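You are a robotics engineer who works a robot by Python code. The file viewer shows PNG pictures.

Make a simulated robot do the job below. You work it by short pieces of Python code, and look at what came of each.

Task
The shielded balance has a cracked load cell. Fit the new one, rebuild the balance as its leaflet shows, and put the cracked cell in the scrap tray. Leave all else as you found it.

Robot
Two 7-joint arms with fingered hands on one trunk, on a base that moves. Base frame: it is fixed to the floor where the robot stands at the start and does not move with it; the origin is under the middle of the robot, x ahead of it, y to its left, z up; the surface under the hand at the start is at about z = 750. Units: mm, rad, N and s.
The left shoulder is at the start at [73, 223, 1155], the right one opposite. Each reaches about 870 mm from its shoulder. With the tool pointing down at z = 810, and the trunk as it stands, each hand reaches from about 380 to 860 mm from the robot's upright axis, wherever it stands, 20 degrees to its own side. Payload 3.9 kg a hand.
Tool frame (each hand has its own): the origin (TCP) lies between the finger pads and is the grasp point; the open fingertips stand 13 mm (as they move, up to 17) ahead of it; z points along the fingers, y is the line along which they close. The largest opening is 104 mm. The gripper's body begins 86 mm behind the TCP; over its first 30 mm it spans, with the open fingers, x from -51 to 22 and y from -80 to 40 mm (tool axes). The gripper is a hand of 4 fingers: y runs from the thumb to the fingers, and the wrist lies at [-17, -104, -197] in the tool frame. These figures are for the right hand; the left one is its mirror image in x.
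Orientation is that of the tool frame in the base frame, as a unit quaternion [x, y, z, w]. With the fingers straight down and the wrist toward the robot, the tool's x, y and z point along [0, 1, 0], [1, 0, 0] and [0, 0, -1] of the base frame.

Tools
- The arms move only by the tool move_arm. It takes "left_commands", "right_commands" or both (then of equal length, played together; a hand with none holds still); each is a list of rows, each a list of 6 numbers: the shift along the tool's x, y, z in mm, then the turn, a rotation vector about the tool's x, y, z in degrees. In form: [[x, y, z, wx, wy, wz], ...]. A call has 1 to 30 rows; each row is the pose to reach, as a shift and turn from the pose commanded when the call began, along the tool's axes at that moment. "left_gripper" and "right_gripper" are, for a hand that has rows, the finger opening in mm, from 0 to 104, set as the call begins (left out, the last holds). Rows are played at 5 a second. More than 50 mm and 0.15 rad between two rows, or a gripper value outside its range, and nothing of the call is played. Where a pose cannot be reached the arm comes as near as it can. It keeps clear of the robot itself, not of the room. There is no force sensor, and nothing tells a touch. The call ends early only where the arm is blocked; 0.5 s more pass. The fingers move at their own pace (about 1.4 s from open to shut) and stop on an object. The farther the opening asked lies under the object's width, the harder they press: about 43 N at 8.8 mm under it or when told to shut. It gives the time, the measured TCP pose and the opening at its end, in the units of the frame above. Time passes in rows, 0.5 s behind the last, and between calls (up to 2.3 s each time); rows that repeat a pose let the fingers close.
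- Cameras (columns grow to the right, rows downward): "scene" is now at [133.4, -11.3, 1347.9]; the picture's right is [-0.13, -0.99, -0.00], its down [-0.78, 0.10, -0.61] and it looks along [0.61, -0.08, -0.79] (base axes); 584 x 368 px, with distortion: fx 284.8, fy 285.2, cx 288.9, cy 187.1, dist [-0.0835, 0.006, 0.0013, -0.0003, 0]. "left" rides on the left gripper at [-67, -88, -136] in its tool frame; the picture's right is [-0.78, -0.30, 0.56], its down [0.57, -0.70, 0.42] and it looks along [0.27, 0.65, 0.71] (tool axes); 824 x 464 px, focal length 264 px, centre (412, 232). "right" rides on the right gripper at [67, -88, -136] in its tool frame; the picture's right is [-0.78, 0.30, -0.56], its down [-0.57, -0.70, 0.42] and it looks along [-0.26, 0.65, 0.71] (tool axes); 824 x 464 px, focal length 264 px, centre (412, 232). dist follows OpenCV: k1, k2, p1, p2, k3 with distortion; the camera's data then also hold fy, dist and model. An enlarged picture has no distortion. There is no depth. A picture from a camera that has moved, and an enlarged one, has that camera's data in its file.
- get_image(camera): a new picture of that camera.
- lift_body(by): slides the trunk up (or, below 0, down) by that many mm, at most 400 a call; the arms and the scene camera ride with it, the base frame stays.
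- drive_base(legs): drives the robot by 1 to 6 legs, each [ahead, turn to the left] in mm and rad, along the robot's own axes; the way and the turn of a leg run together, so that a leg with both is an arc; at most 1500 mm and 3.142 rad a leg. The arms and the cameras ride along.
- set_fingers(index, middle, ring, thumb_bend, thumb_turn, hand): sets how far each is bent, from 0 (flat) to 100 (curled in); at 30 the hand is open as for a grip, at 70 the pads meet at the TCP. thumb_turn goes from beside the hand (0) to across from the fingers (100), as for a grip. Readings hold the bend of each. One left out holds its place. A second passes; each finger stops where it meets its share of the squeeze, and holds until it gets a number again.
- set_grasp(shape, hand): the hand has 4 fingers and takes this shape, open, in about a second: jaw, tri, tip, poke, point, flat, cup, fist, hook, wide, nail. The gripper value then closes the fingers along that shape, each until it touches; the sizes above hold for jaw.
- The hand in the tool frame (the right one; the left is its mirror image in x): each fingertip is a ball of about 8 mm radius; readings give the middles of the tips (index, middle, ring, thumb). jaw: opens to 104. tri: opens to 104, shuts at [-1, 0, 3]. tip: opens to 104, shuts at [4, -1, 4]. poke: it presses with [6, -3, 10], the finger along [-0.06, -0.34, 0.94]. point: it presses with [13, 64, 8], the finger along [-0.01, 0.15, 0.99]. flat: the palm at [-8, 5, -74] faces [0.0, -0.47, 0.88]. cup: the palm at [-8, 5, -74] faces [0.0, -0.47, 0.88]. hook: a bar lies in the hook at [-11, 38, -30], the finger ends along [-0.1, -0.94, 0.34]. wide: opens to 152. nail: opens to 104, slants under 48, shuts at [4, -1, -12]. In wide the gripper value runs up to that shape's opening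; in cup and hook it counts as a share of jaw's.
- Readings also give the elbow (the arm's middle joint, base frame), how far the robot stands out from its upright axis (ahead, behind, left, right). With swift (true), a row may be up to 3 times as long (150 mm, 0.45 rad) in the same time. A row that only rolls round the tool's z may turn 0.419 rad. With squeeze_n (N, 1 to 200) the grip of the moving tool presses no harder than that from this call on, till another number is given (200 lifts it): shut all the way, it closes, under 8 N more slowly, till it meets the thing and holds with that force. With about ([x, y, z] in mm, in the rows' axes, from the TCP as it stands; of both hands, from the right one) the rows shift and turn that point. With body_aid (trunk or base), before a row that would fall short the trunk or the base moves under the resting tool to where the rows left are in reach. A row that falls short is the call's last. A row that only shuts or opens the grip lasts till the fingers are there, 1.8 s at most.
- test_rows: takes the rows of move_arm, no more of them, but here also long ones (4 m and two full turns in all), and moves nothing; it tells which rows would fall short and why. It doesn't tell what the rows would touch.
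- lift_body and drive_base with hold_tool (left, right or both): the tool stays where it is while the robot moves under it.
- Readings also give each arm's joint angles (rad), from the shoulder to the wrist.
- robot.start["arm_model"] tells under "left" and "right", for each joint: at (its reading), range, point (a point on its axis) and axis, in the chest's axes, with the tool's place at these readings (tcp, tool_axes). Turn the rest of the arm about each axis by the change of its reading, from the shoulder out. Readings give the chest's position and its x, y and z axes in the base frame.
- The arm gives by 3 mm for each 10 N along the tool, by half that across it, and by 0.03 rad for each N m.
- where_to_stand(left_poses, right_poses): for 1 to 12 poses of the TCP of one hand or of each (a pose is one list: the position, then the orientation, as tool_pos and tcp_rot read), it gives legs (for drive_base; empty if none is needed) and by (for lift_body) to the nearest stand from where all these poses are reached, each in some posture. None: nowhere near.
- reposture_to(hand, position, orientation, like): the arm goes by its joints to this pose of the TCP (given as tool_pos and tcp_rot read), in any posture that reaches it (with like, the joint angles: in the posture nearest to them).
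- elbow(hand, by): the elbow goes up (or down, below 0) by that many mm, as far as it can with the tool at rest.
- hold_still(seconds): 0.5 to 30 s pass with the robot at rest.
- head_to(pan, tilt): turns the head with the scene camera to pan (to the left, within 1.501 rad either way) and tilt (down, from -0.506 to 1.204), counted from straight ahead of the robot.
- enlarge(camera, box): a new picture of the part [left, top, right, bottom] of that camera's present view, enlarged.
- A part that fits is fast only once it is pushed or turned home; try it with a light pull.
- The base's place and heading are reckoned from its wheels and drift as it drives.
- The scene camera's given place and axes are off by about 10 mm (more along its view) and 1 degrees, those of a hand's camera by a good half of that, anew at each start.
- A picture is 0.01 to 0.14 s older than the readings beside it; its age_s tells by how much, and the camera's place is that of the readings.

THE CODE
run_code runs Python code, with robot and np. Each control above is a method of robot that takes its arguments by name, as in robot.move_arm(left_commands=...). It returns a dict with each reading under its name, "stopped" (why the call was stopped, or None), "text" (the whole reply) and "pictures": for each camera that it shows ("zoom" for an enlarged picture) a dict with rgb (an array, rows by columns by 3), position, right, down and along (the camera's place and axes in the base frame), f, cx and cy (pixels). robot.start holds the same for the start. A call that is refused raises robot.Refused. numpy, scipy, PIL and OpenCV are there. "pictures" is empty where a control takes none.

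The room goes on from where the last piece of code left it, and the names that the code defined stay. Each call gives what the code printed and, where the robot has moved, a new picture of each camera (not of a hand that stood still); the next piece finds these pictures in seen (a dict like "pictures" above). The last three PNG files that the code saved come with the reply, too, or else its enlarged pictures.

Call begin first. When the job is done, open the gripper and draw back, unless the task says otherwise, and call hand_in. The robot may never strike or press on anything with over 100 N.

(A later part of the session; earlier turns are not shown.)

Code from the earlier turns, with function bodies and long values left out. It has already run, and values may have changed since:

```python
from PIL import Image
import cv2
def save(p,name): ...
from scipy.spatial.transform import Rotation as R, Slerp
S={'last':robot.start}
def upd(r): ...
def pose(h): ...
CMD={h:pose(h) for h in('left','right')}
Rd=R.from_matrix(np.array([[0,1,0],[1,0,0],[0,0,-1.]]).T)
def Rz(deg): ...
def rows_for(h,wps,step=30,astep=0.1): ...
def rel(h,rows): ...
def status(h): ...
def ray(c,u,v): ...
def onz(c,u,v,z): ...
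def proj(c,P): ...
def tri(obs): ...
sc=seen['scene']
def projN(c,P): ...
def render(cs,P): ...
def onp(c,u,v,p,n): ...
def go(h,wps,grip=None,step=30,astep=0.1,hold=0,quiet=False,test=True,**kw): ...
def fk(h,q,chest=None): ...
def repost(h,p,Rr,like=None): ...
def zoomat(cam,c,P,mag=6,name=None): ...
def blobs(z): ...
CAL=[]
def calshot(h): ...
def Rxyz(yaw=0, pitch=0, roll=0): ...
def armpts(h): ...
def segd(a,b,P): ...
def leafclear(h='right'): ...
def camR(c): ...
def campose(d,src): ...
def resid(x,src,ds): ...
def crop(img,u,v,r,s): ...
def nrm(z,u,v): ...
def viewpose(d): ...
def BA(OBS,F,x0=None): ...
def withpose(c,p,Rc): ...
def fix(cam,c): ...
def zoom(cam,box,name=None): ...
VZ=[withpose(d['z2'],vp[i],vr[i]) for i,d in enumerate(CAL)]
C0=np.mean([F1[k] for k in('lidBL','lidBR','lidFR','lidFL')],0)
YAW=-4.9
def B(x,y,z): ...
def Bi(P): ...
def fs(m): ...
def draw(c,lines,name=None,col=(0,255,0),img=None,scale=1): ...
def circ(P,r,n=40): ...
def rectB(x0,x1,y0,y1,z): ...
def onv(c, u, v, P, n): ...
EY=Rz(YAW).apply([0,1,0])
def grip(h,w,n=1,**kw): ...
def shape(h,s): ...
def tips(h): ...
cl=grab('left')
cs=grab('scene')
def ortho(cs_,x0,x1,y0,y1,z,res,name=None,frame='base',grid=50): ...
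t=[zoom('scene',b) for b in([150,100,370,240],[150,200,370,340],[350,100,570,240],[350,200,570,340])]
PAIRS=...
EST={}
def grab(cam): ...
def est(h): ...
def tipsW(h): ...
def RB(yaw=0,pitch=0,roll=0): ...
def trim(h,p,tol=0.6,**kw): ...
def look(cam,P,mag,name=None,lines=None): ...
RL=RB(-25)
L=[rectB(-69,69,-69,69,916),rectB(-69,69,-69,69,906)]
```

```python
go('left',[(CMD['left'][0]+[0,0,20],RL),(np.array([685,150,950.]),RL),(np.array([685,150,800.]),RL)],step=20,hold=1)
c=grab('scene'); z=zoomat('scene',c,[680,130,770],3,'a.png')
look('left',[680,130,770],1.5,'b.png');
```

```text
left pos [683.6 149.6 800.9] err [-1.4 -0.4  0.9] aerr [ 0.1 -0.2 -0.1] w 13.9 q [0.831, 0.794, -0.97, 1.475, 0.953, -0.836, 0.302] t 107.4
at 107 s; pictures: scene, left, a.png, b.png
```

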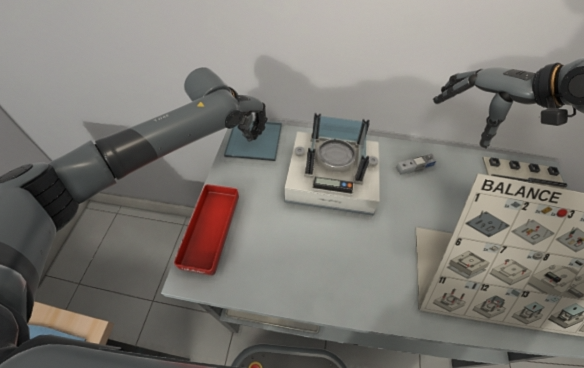

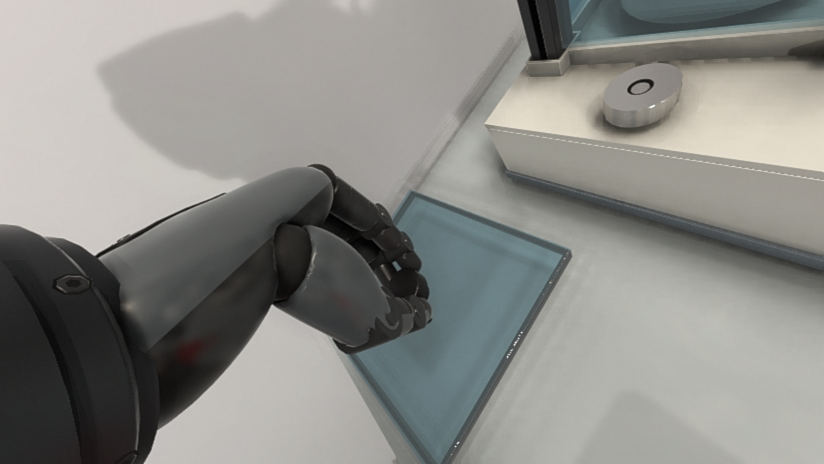

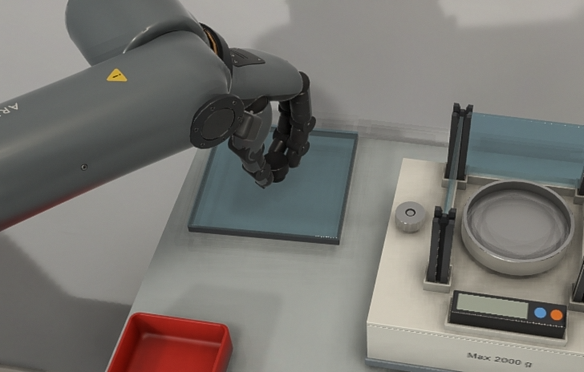

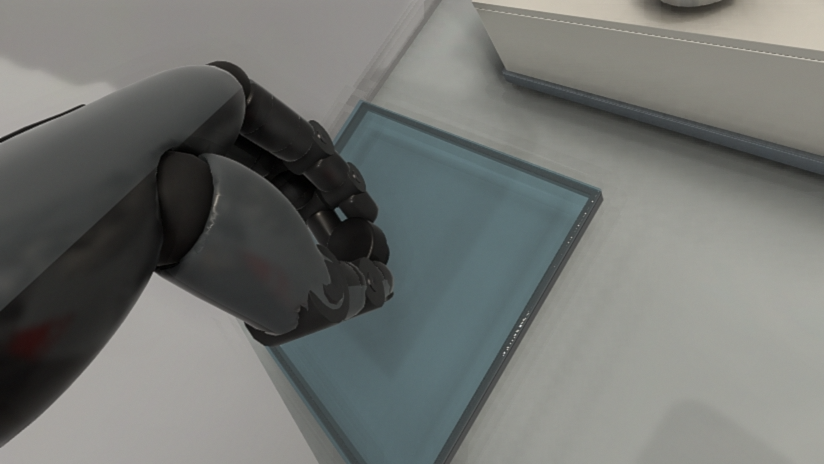

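```python
go('left',(np.array([688,150,783.]),RL),step=6,hold=1)
go('left',(np.array([688,150,776.5]),RL),step=2.5,hold=1)
grip('left',46,n=1); tips('left')
go('left',[(np.array([688,150,800.]),RL)],step=8)
look('left',[688,150,770],2,'a.png',[circ([688,150,779.5],12.5)])
go('left',[(np.array([660,150,950.]),RL),(np.array([540,60,950.]),RB(-25,5))],hold=2)
vl=look('left',B(0,0,840),3,'b.png',[circ(B(0,0,840),46),circ(B(0,0,825),46)])
vr=look('right',B(0,0,840),4,'c.png',[circ(B(0,0,840),46),circ(B(0,0,825),46)])
```

```text
left pos [688.6 149.8 783. ] err [ 0.6 -0.2  0. ] aerr [ 0.1 -0.2 -0.1] w 14.0 q [0.826, 0.763, -0.983, 1.417, 0.949, -0.803, 0.278] t 108.3
left pos [687.7 151.7 776.7] err [-0.3  1.7  0.2] aerr [ 0.1 -0.2 -0.1] w 14.0 q [0.822, 0.752, -0.986, 1.4, 0.948, -0.791, 0.271] t 109.2
left tri w 45.9 bend [52.0, 52.0, 95.0, 51.0, 100.0] tips [[-9.5, 31.4, 4.2], [11.6, 31.1, 4.5], [29.7, -6.7, -55.1], [-0.3, -32.3, 3.0]]
left pos [686.5 151.8 799.5] err [-1.5  1.8 -0.5] aerr [ 0.  -0.3 -0.1] w 45.8 q [0.834, 0.785, -0.963, 1.452, 0.962, -0.834, 0.284] t 111.7
left pos [540.9  60.  949.6] err [ 0.9  0.  -0.4] aerr [ 0.1 -0.1 -0.1] w 45.8 q [0.787, 1.0, -0.862, 2.238, 0.761, -1.187, 0.801] t 114.7
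at 115 s; pictures: scene, left, a.png, b.png, c.png
```

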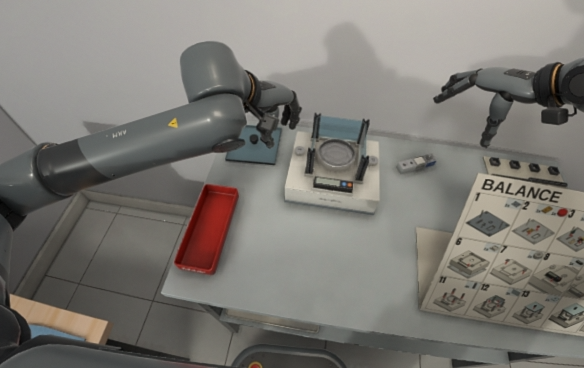

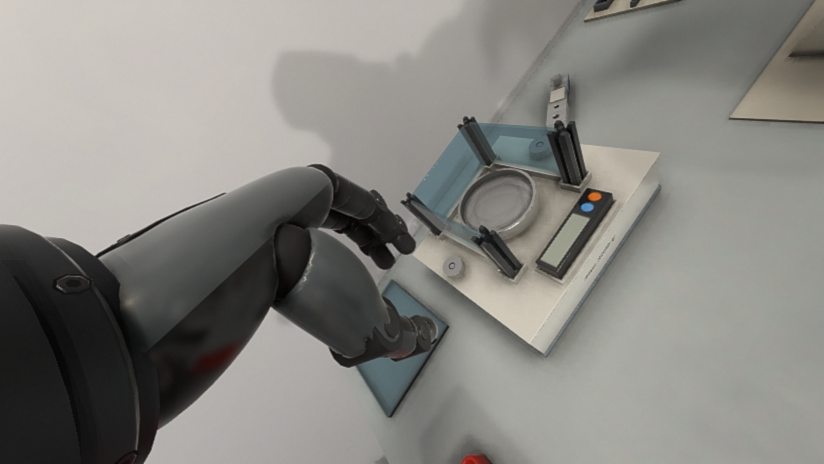

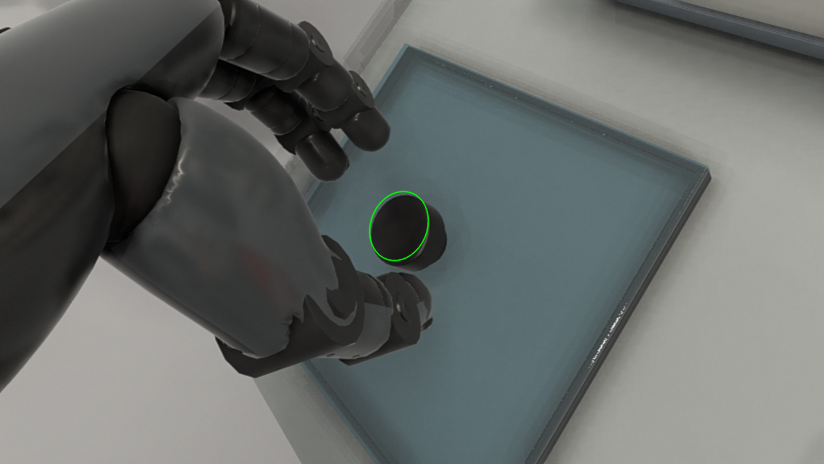

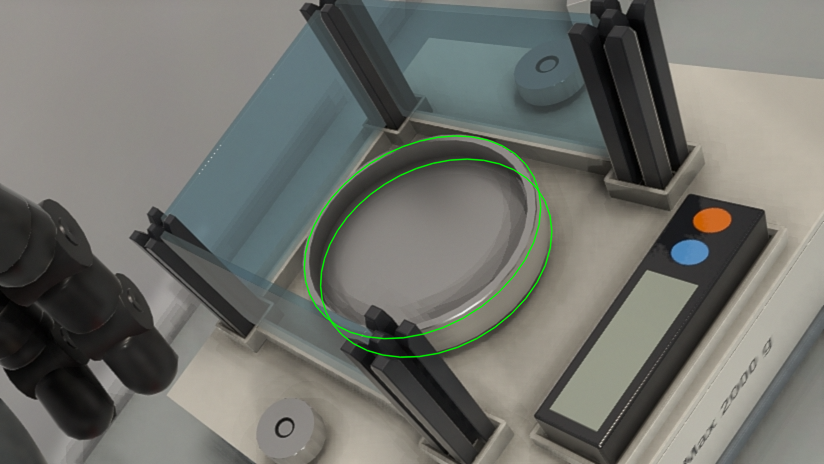

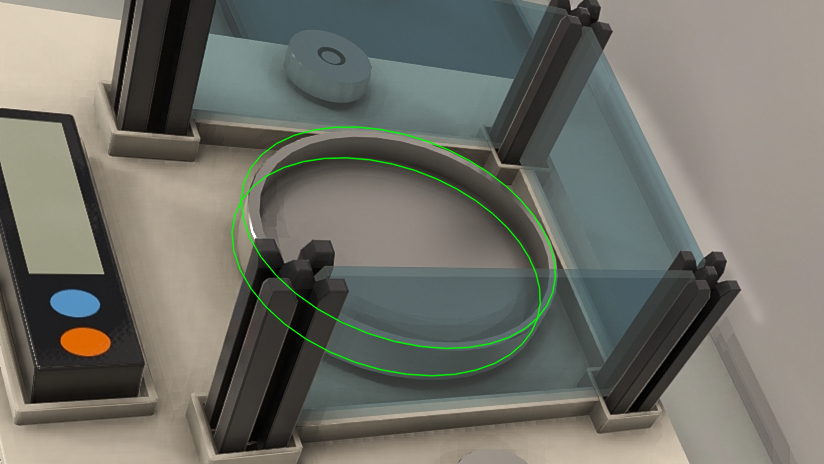

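```python
L=[circ(B(0,0,839.5),45.5,80),circ(B(0,0,839.5),42.3,80),circ(B(0,0,828),42.3,80)]
z=look('right',B(0,25,835),6,None); 
im=np.clip((z['rgb'].astype(float)-40)*2,0,255).astype(np.uint8); Image.fromarray(np.vstack([im,draw(z,L,img=im.copy())])).save('a.png')
z=look('left',B(0,-20,835),6,None)
im=np.clip((z['rgb'].astype(float)-40)*2,0,255).astype(np.uint8); Image.fromarray(np.vstack([im,draw(z,L,img=im.copy())])).save('b.png')
print('post tops',Bi(tri([(vl,620,29),(vr,318,245)])[0]), Bi(tri([(vl,580,28),(vr,268,243)])[0]),Bi(tri([(vl,580,28),(vr,318,245)])[0]), tri([(vl,620,29),(vr,268,243)]),tri([(vl,580,28),(vr,318,245)]))
print('pane top',Bi(onv(vr,500,268,B(0,-57,0),EY)))
```

```text
post tops [-56.49 -55.3  896.27] [-57.58 -51.03 897.77] [-51.33 -52.89 896.66] (array([ 530.5 , -118.88,  897.08]), array([0.19, 0.19])) (array([ 541.61, -119.32,  896.66]), array([0.69, 0.69]))
pane top [ -7.89 -57.   893.72]
at 115 s; pictures: a.png, b.png
```

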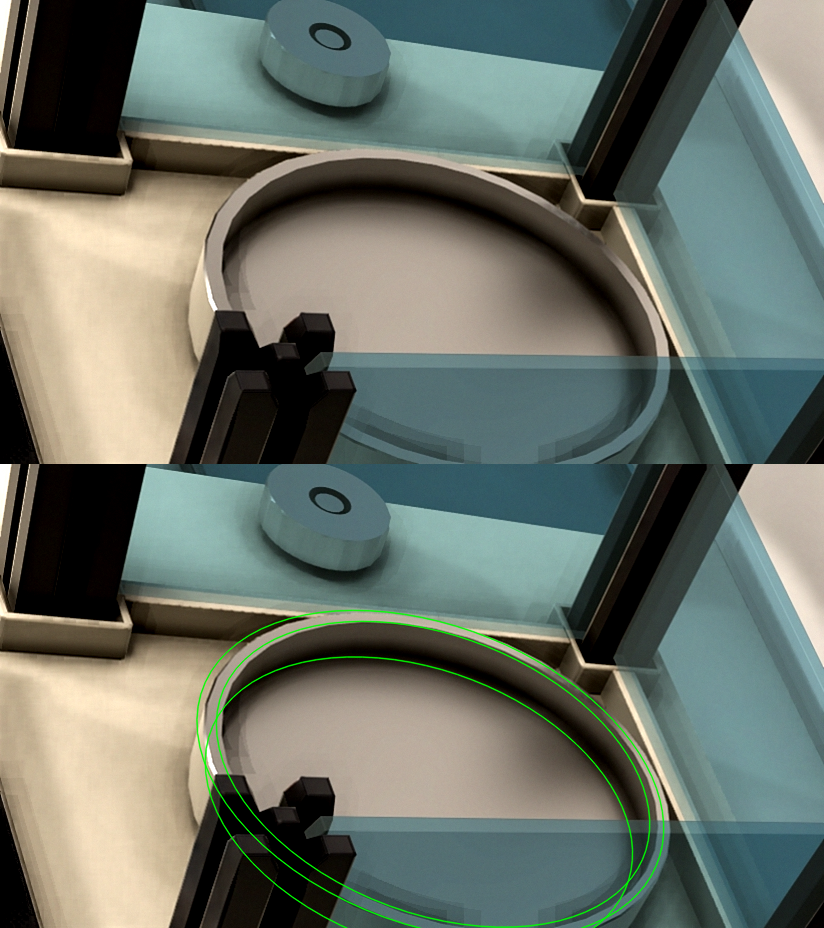

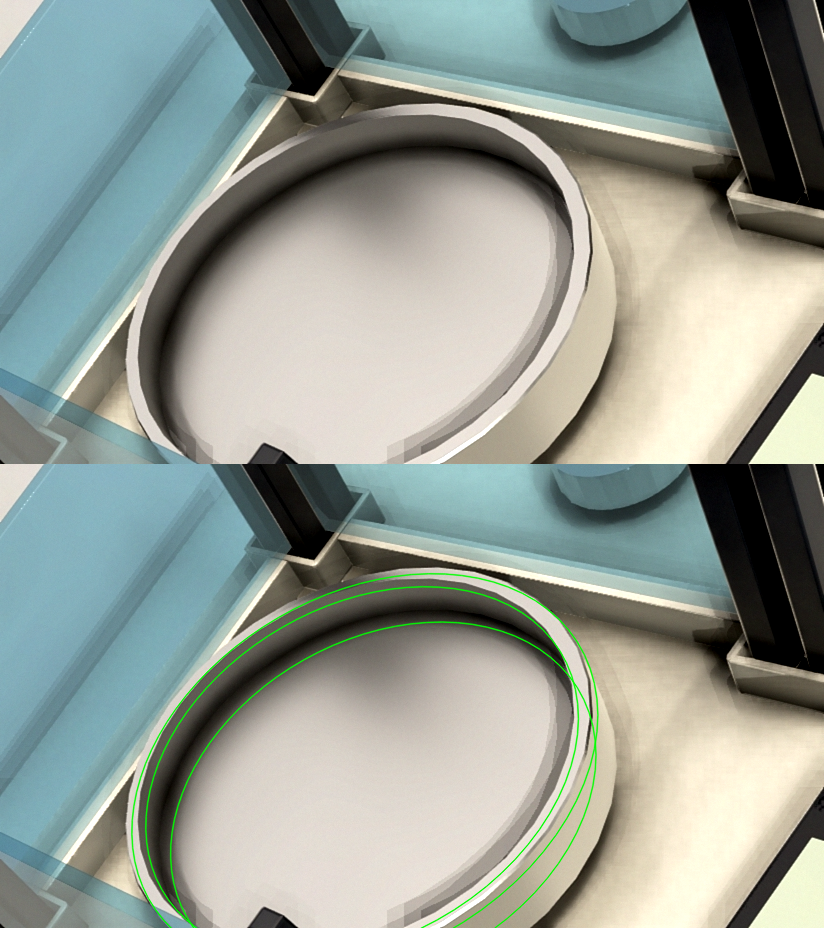

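```python
RP=RB(0,8)
go('left',[(B(-42.3,-1,945),RP)],grip=20,hold=2); tips('left')
go('left',[(B(-42.3,-1,865),RP)],step=12,hold=1)
print(Bi(tipsW('left')))
look('left',B(-30,0,845),2.5,'a.png');look('right',B(-40,0,870),3,'b.png');look('scene',B(-40,0,870),4,'c.png');
```

```text
left pos [556.7 -67.  944.1] err [ 1.66  1.39 -0.9 ] aerr [ 0.1 -0.2  0.1] w 19.8 q [1.019, 0.485, -1.124, 1.937, 0.365, -1.597, 1.363] t 116.3
left tri w 19.8 bend [63.0, 63.0, 95.0, 63.0, 100.0] tips [[-7.8, 15.9, 4.4], [11.1, 17.1, 2.7], [29.9, -6.6, -53.8], [-0.4, -19.1, 3.0]]
left pos [555.4 -67.6 864.9] err [ 0.36  0.79 -0.1 ] aerr [ 0.  -0.3  0. ] w 20.0 q [0.925, 0.476, -1.243, 1.85, 0.234, -1.457, 1.426] t 118.0
[[-25.81  -7.53 862.79]
 [-24.88  11.37 864.68]
 [-56.47  30.04 917.22]
 [-60.65  -0.14 859.15]]
at 118 s; pictures: scene, left, a.png, b.png, c.png
```

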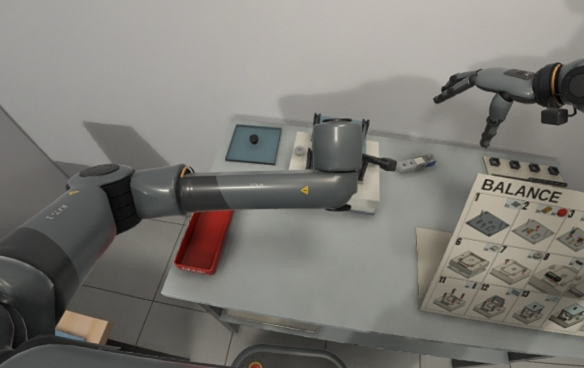

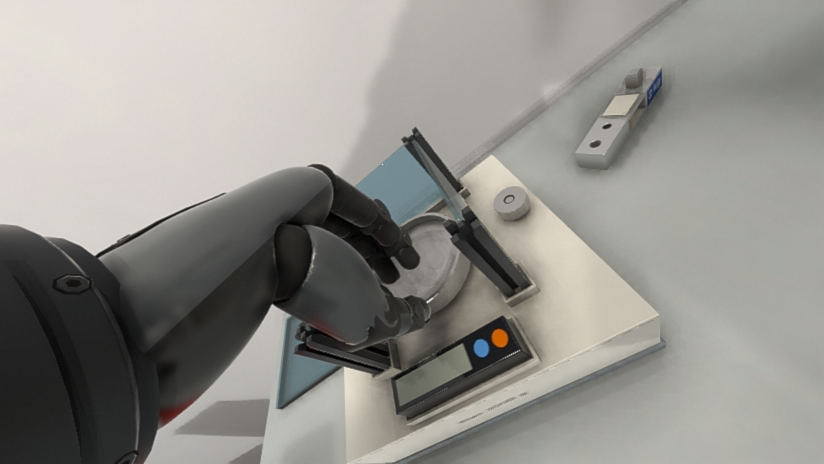

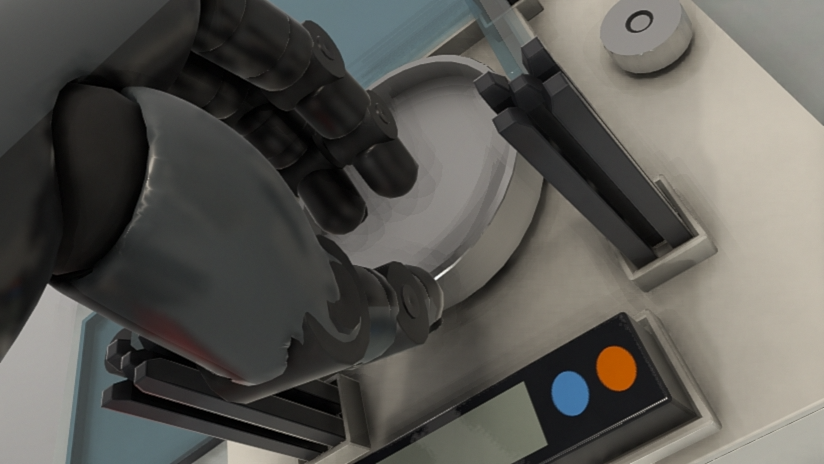

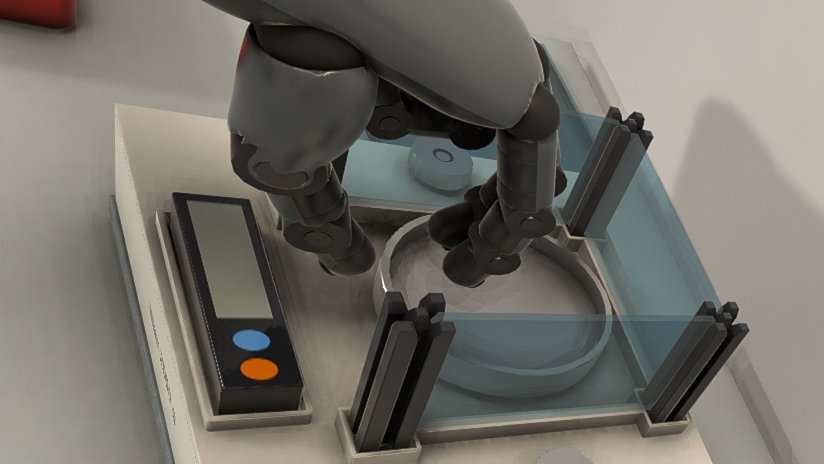

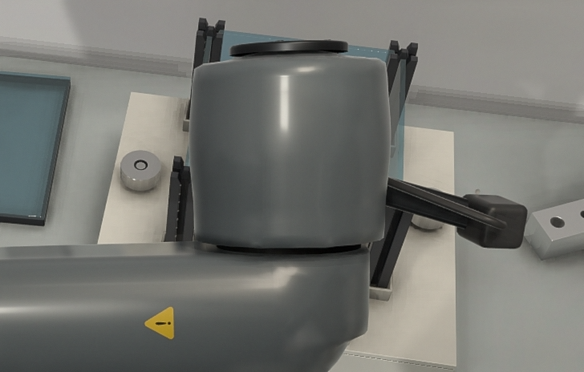

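```python
go('left',[(B(-42.0,-2.2,847),RP)],step=6,hold=1); print(Bi(tipsW('left')))
go('left',[(B(-42.0,-2.2,840),RP)],step=3,hold=1)
print(Bi(tipsW('left'))); tips('left')
L=[circ(B(1.2,-.7,839.7),45.3,80)]
look('left',B(-35,0,835),4,'a.png',L);look('right',B(-40,0,840),6,'b.png',L);
```

```text
left pos [555.2 -69.8 846.9] err [-0.03 -0.19 -0.1 ] aerr [ 0.  -0.3  0. ] w 20.0 q [0.906, 0.464, -1.265, 1.817, 0.204, -1.426, 1.438] t 119.1
[[-25.45  -9.85 844.91]
 [-24.5    9.05 846.79]
 [-56.04  27.79 899.34]
 [-60.28  -2.43 841.29]]
left pos [556.  -70.5 840.4] err [ 0.77 -0.89  0.4 ] aerr [ 0.  -0.3  0. ] w 20.0 q [0.899, 0.461, -1.272, 1.801, 0.194, -1.412, 1.442] t 120.1
[[-25.52  -9.42 838.6 ]
 [-24.59   9.47 840.47]
 [-56.15  28.21 893.01]
 [-60.37  -2.03 834.97]]
left tri w 20.0 bend [63.0, 63.0, 95.0, 63.0, 100.0] tips [[-7.8, 15.9, 4.4], [11.1, 17.1, 2.7], [29.9, -6.6, -53.8], [-0.4, -19.1, 3.0]]
at 120 s; pictures: scene, left, a.png, b.png
```

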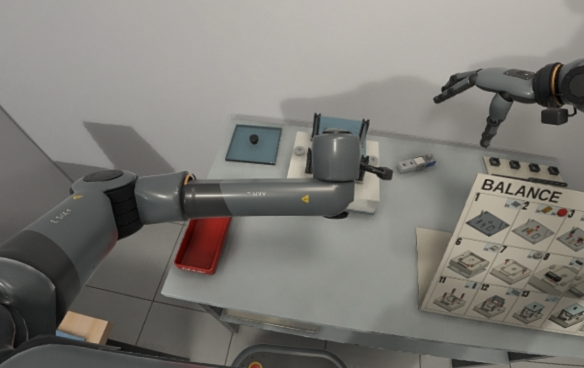

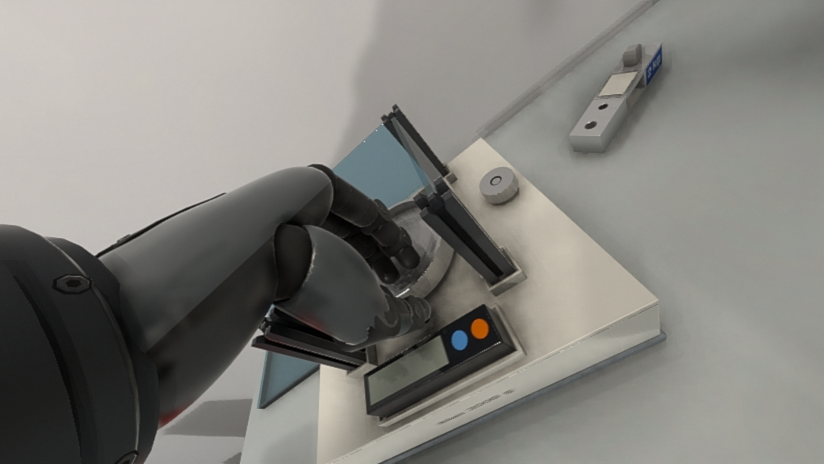

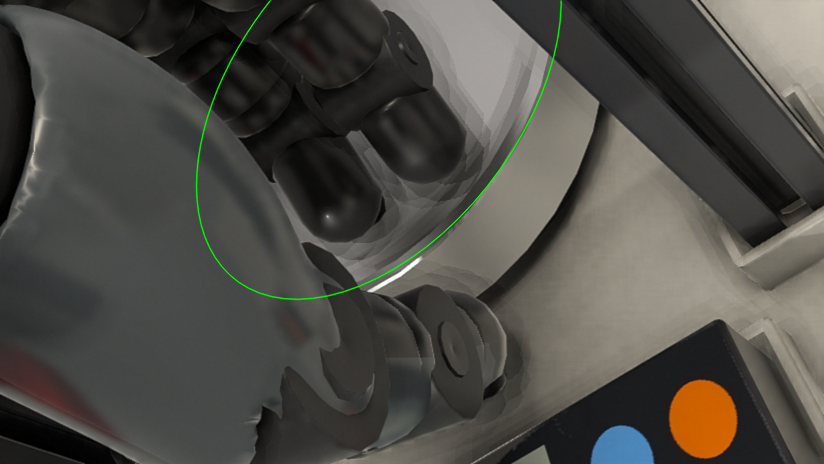

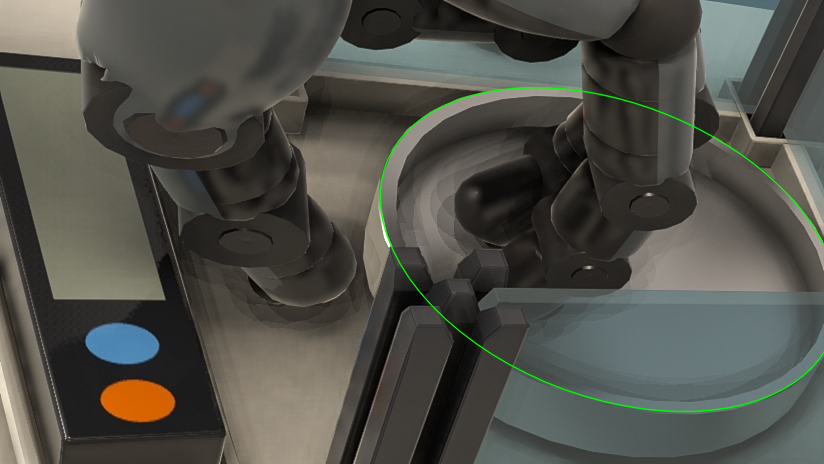

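```python
go('left',[(B(-42.0,-2.2,838.6),RP)],step=3,hold=1)
grip('left',0,squeeze_n=14); tips('left'); print(Bi(tipsW('left')))
z=look('right',B(-20,0,835),6,'a.png',L)
PANPICK=(CMD['left'],est('left'))
go('left',[(B(-42.0,-2.2,848.6),RP)],step=2.5,hold=2); tips('left')
L2=[circ(B(1.2,-.7,849.7),45.3,80)]
look('left',B(-15,-20,845),3,'b.png',L2);look('right',B(-10,0,840),5,'c.png',L2);
```

```text
left pos [557.1 -69.9 839.3] err [ 1.87 -0.29  0.7 ] aerr [ 0.  -0.3 -0.1] w 20.0 q [0.897, 0.459, -1.274, 1.798, 0.192, -1.408, 1.443] t 120.6
left tri w 2.9 bend [71.0, 71.0, 96.0, 67.0, 100.0] tips [[-6.4, 5.3, 4.1], [11.2, 6.9, 3.2], [30.1, -6.9, -54.3], [0.3, -10.7, 1.6]]
[[-36.    -8.87 835.44]
 [-34.53   8.73 836.58]
 [-56.48  27.59 891.5 ]
 [-52.18  -2.16 835.6 ]]
left pos [555.5 -70.5 846.9] err [ 0.27 -0.89 -1.7 ] aerr [ 0.1 -0.2 -0.1] w 1.4 q [0.902, 0.459, -1.26, 1.815, 0.204, -1.429, 1.433] t 123.2
left tri w 1.4 bend [71.0, 71.0, 100.0, 68.0, 100.0] tips [[-6.4, 5.3, 4.1], [11.2, 6.9, 3.2], [30.3, -5.3, -63.6], [0.6, -8.9, 1.8]]
at 123 s; pictures: scene, left, a.png, b.png, c.png
```

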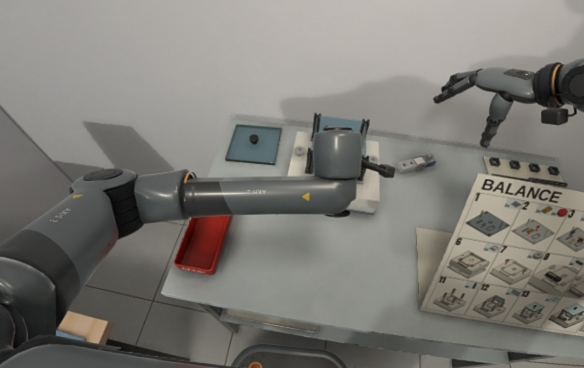

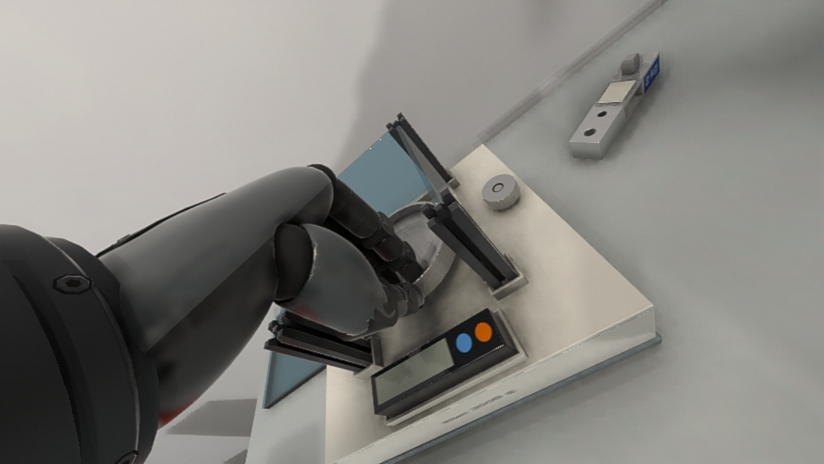

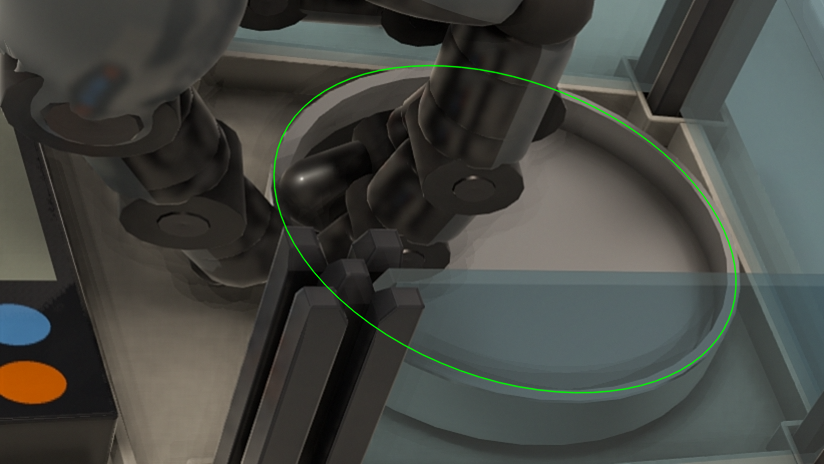

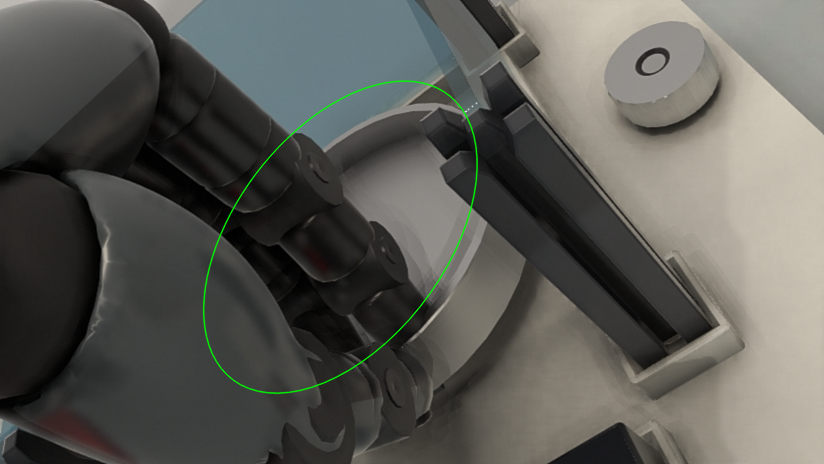

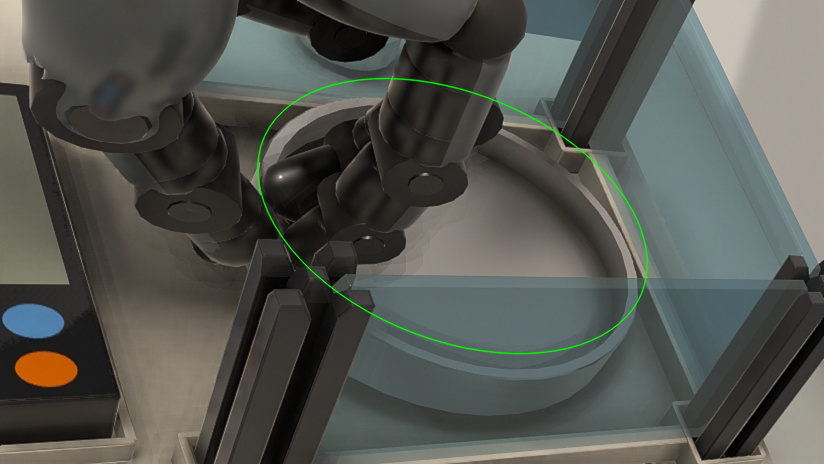

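```python
def circ3(P,Rr,r,n=60): return [np.array(P)+Rr.apply([r*np.cos(t),r*np.sin(t),0]) for t in np.linspace(0,2*np.pi,n+1)]
def panlines(front,tilt):
    Rr=Rz(YAW)*R.from_euler('y',tilt,degrees=True); c=np.array(front)+Rr.apply([45.3,0,0])
    return [circ3(c,Rr,45.3)]
go('left',[(B(-42.0,-2.2,856.6),RP)],step=2.5,hold=2); tips('left')
L2=panlines(B(-44,-.7,856),0)+panlines(B(-44,-.7,856),10)
look('left',B(-15,-20,845),3,'b.png',L2);look('right',B(-10,0,840),5,'c.png',L2);
```

```text
left pos [555.8 -69.1 856.5] err [ 0.57  0.51 -0.1 ] aerr [ 0.1 -0.2 -0.1] w 1.4 q [0.909, 0.463, -1.246, 1.831, 0.215, -1.447, 1.424] t 124.5
left tri w 1.4 bend [71.0, 71.0, 100.0, 68.0, 100.0] tips [[-6.4, 5.3, 4.1], [11.2, 6.9, 3.2], [30.3, -5.3, -63.6], [0.6, -8.9, 1.8]]
at 125 s; pictures: scene, left, b.png, c.png
```

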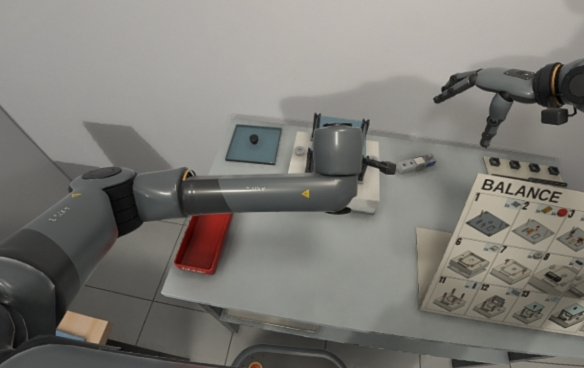

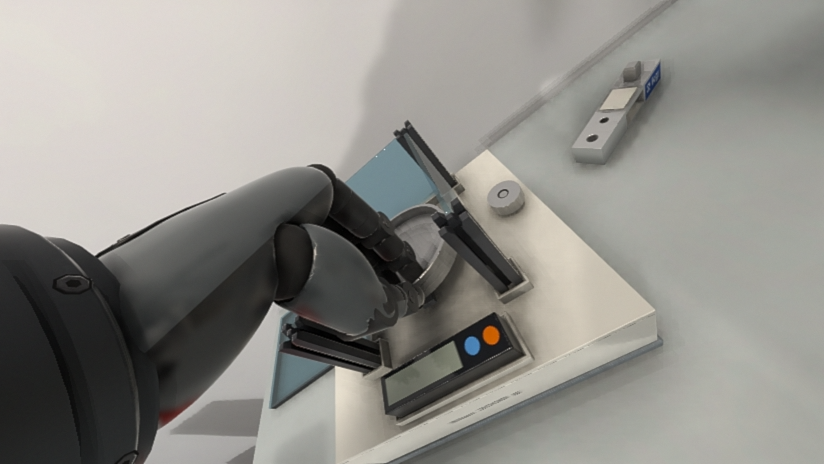

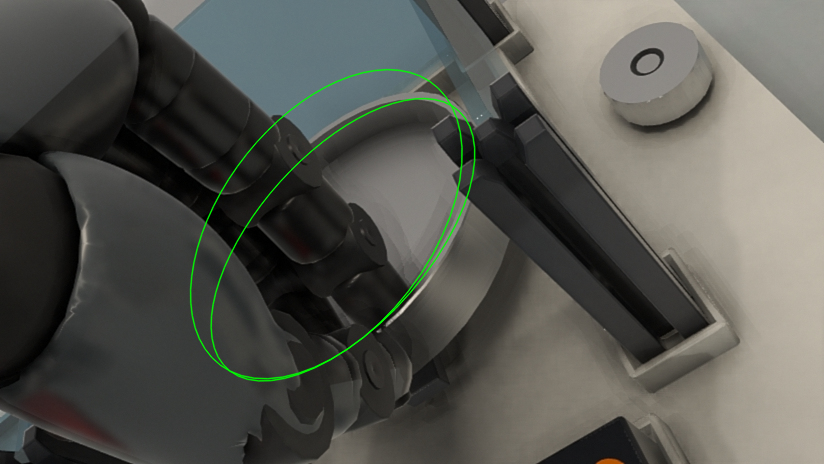

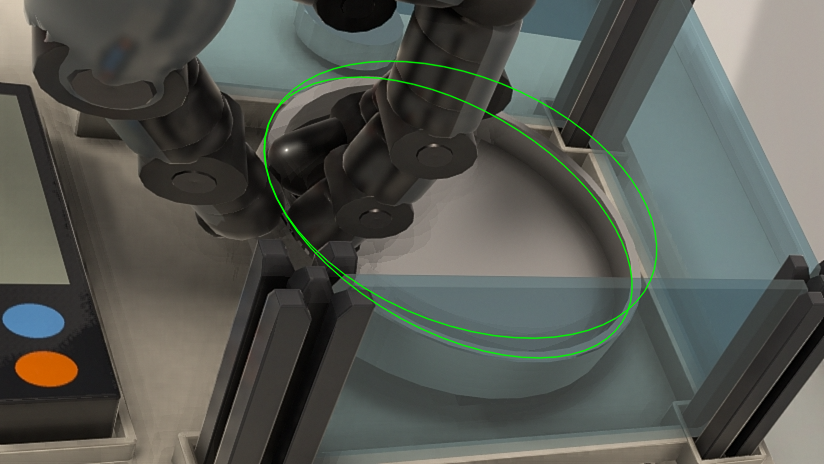

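```python
go('left',[(B(-42.0,-2.2,864.6),RP)],step=2.5,hold=2); tips('left')
L2=panlines(B(-43.5,-.7,864),10)+panlines(B(-43.5,-.7,864),15)
look('left',B(-15,-20,845),3,'b.png',L2);look('right',B(-10,0,845),5,'c.png',L2);
```

```text
left pos [556.3 -69.1 864.4] err [ 1.07  0.51 -0.2 ] aerr [ 0.1 -0.2 -0.1] w 1.4 q [0.916, 0.464, -1.232, 1.843, 0.229, -1.461, 1.414] t 125.8
left tri w 1.4 bend [71.0, 71.0, 100.0, 68.0, 100.0] tips [[-6.4, 5.3, 4.1], [11.2, 6.9, 3.2], [30.3, -5.3, -63.6], [0.6, -8.9, 1.8]]
at 126 s; pictures: scene, left, b.png, c.png
```

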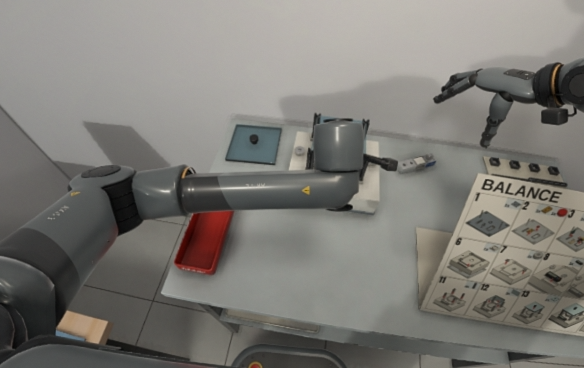

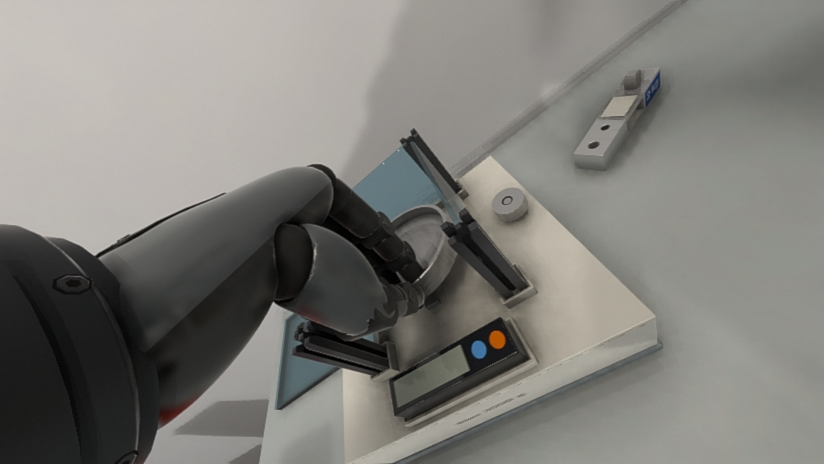

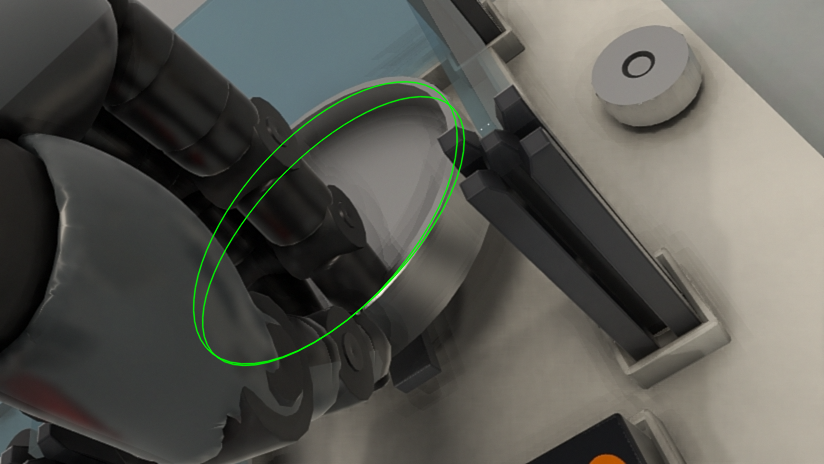

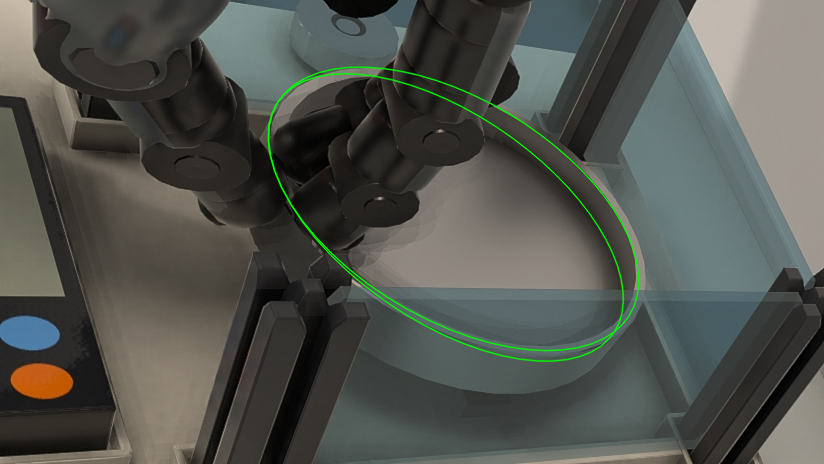

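```python
go('left',[(B(-43.0,-2.2,900),RP)],step=5)
RP2=RB(0,16)
go('left',[(B(-43.0,-2.2,945),RP2)],step=6,hold=1); tips('left')
z=look('right',B(0,0,930),4,'a.png',panlines(B(-44,-.7,944),0)+panlines(B(-44,-.7,926),0))
go('left',[(np.array([519,126,945.]),RP2)],step=12)
go('left',[(np.array([519,126,800.]),RP2)],step=12,hold=2); tips('left')
Lp=panlines([518,127.5,799],0)+panlines([518,127.5,781],0)
look('left',[560,122,790],2.5,'b.png',Lp)
look('right',B(0,0,820),6,'c.png');
```

```text
left pos [555.3 -70.4 899.4] err [ 1.06 -0.88 -0.6 ] aerr [ 0.1 -0.2 -0.1] w 1.4 q [0.96, 0.476, -1.189, 1.894, 0.286, -1.525, 1.393] t 127.8
left pos [554.  -69.7 944.7] err [-0.24 -0.18 -0.3 ] aerr [0.1 0.1 0.1] w 1.0 q [0.99, 0.504, -1.189, 1.977, 0.19, -1.566, 1.421] t 129.8
left tri w 1.0 bend [70.0, 71.0, 100.0, 69.0, 100.0] tips [[-5.9, 5.9, 3.5], [11.2, 6.9, 3.2], [30.6, -3.8, -63.7], [0.6, -8.9, 1.8]]
left pos [517.9 126.7 945.5] err [-1.1  0.7  0.5] aerr [ 0.1  0.1 -0.1] w 1.0 q [0.611, 1.189, -0.937, 2.445, 0.253, -1.292, 1.351] t 133.6
left pos [519.3 124.7 802.2] err [ 0.3 -1.3  2.2] aerr [0.1 0.1 0.1] w 1.3 q [0.424, 1.025, -1.131, 2.143, -0.155, -1.065, 1.464] t 136.7
left tri w 1.3 bend [71.0, 71.0, 100.0, 69.0, 100.0] tips [[-6.7, 5.3, 4.6], [11.2, 6.9, 3.2], [30.6, -3.8, -63.7], [0.6, -8.9, 1.8]]
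at 137 s; pictures: scene, left, a.png, b.png, c.png
```

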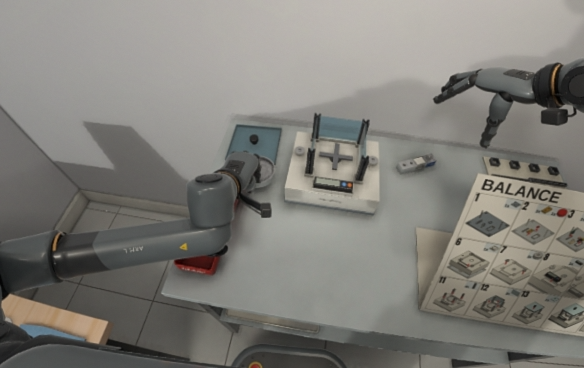

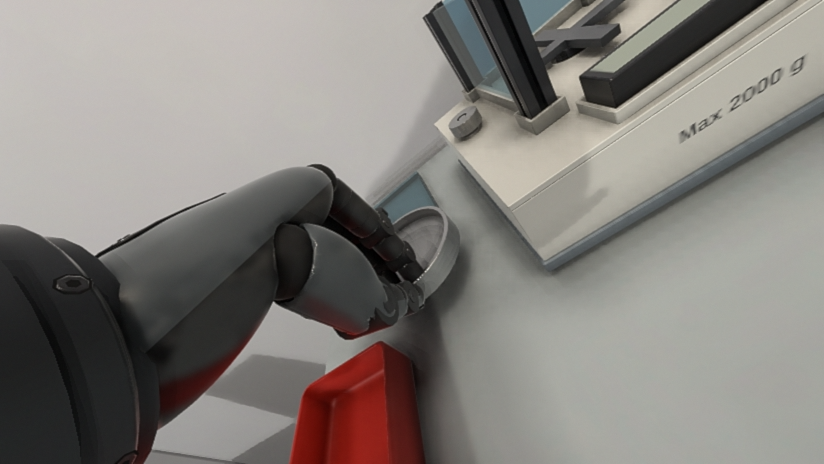

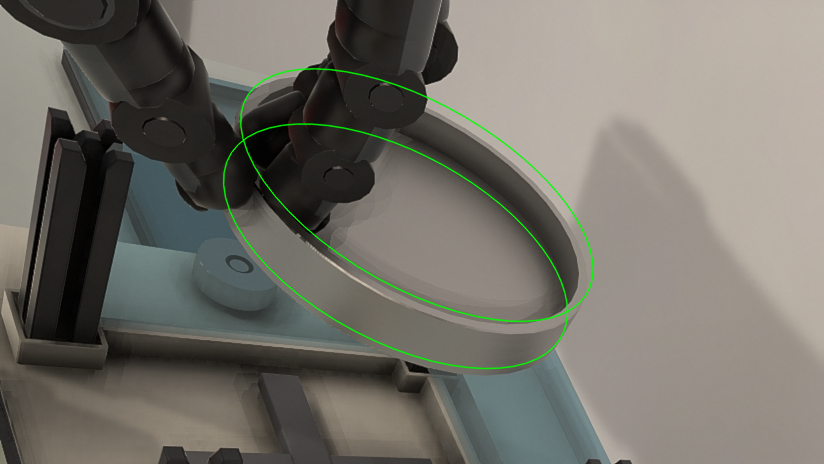

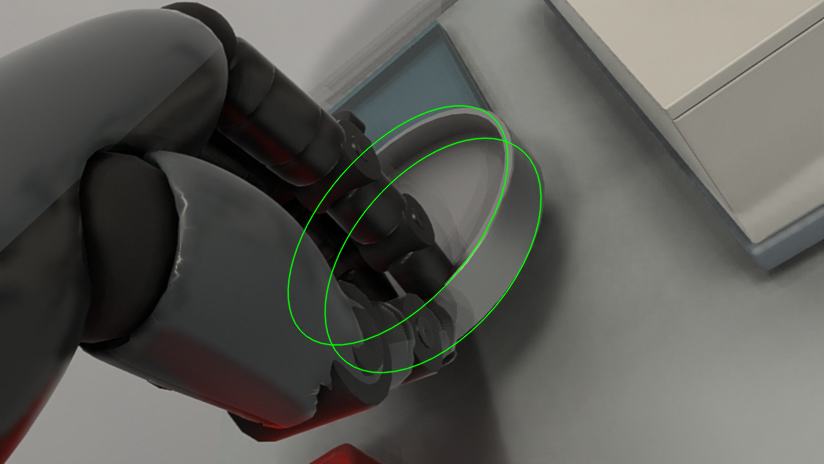

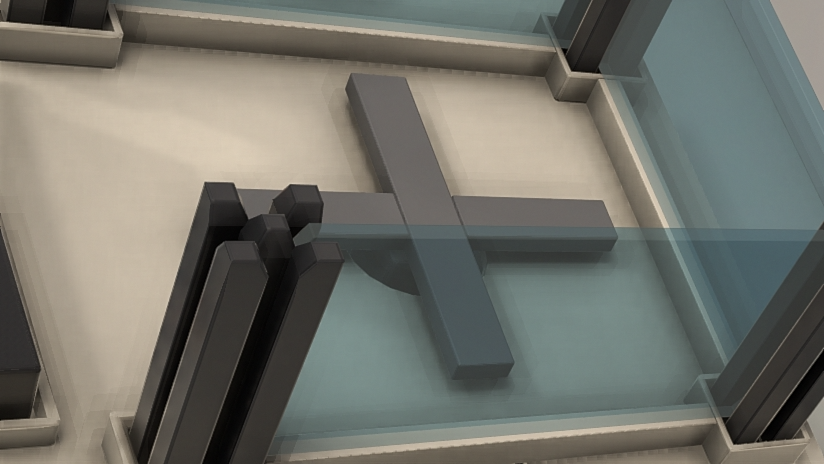

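```python
go('left',[(np.array([519,124,776.]),RP2)],step=8,hold=1)
go('left',[(np.array([519,124,768.]),RP2)],step=2,hold=2)
z=look('left',[560,122,765],2.5,'a.png',panlines([518,125.5,767.7],0)+panlines([518,125.5,750],0))
grip('left',18); tips('left')
go('left',[(np.array([518,124,800.]),RP2)],step=6,hold=1)
vpan=look('left',[560,122,765],2.5,'b.png',panlines([518,125.5,767.7],0)+panlines([518,125.5,750],0))
go('left',[(np.array([518,124,940.]),RP2),(B(-60,60,945),RB(-25,0))],hold=2)
vl=look('left',B(0,0,822),5,'c.png')
```

```text
left pos [519.3 123.3 777. ] err [ 0.3 -0.7  1. ] aerr [ 0.1  0.1 -0.1] w 1.3 q [0.41, 0.991, -1.162, 2.077, -0.213, -1.028, 1.499] t 137.9
left pos [518.7 125.6 768.2] err [-0.3  1.6  0.2] aerr [0.  0.  0.1] w 1.6 q [0.401, 0.979, -1.164, 2.053, -0.23, -1.014, 1.506] t 139.1
left tri w 19.2 bend [63.0, 63.0, 95.0, 62.0, 100.0] tips [[-8.0, 16.9, 3.5], [11.6, 16.6, 4.1], [29.6, -6.8, -53.8], [0.1, -17.8, 1.6]]
left pos [518.6 124.1 799.2] err [ 0.6  0.1 -0.8] aerr [0.1 0.1 0.1] w 18.6 q [0.428, 1.023, -1.145, 2.138, -0.166, -1.063, 1.477] t 142.2
left pos [542.8  -7.  944.7] err [ 0.19 -0.9  -0.3 ] aerr [-0.  -0.  -0.4] w 18.6 q [1.009, 0.822, -1.033, 2.096, 0.803, -1.278, 0.902] t 145.0
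at 145 s; pictures: scene, left, a.png, b.png, c.png
```

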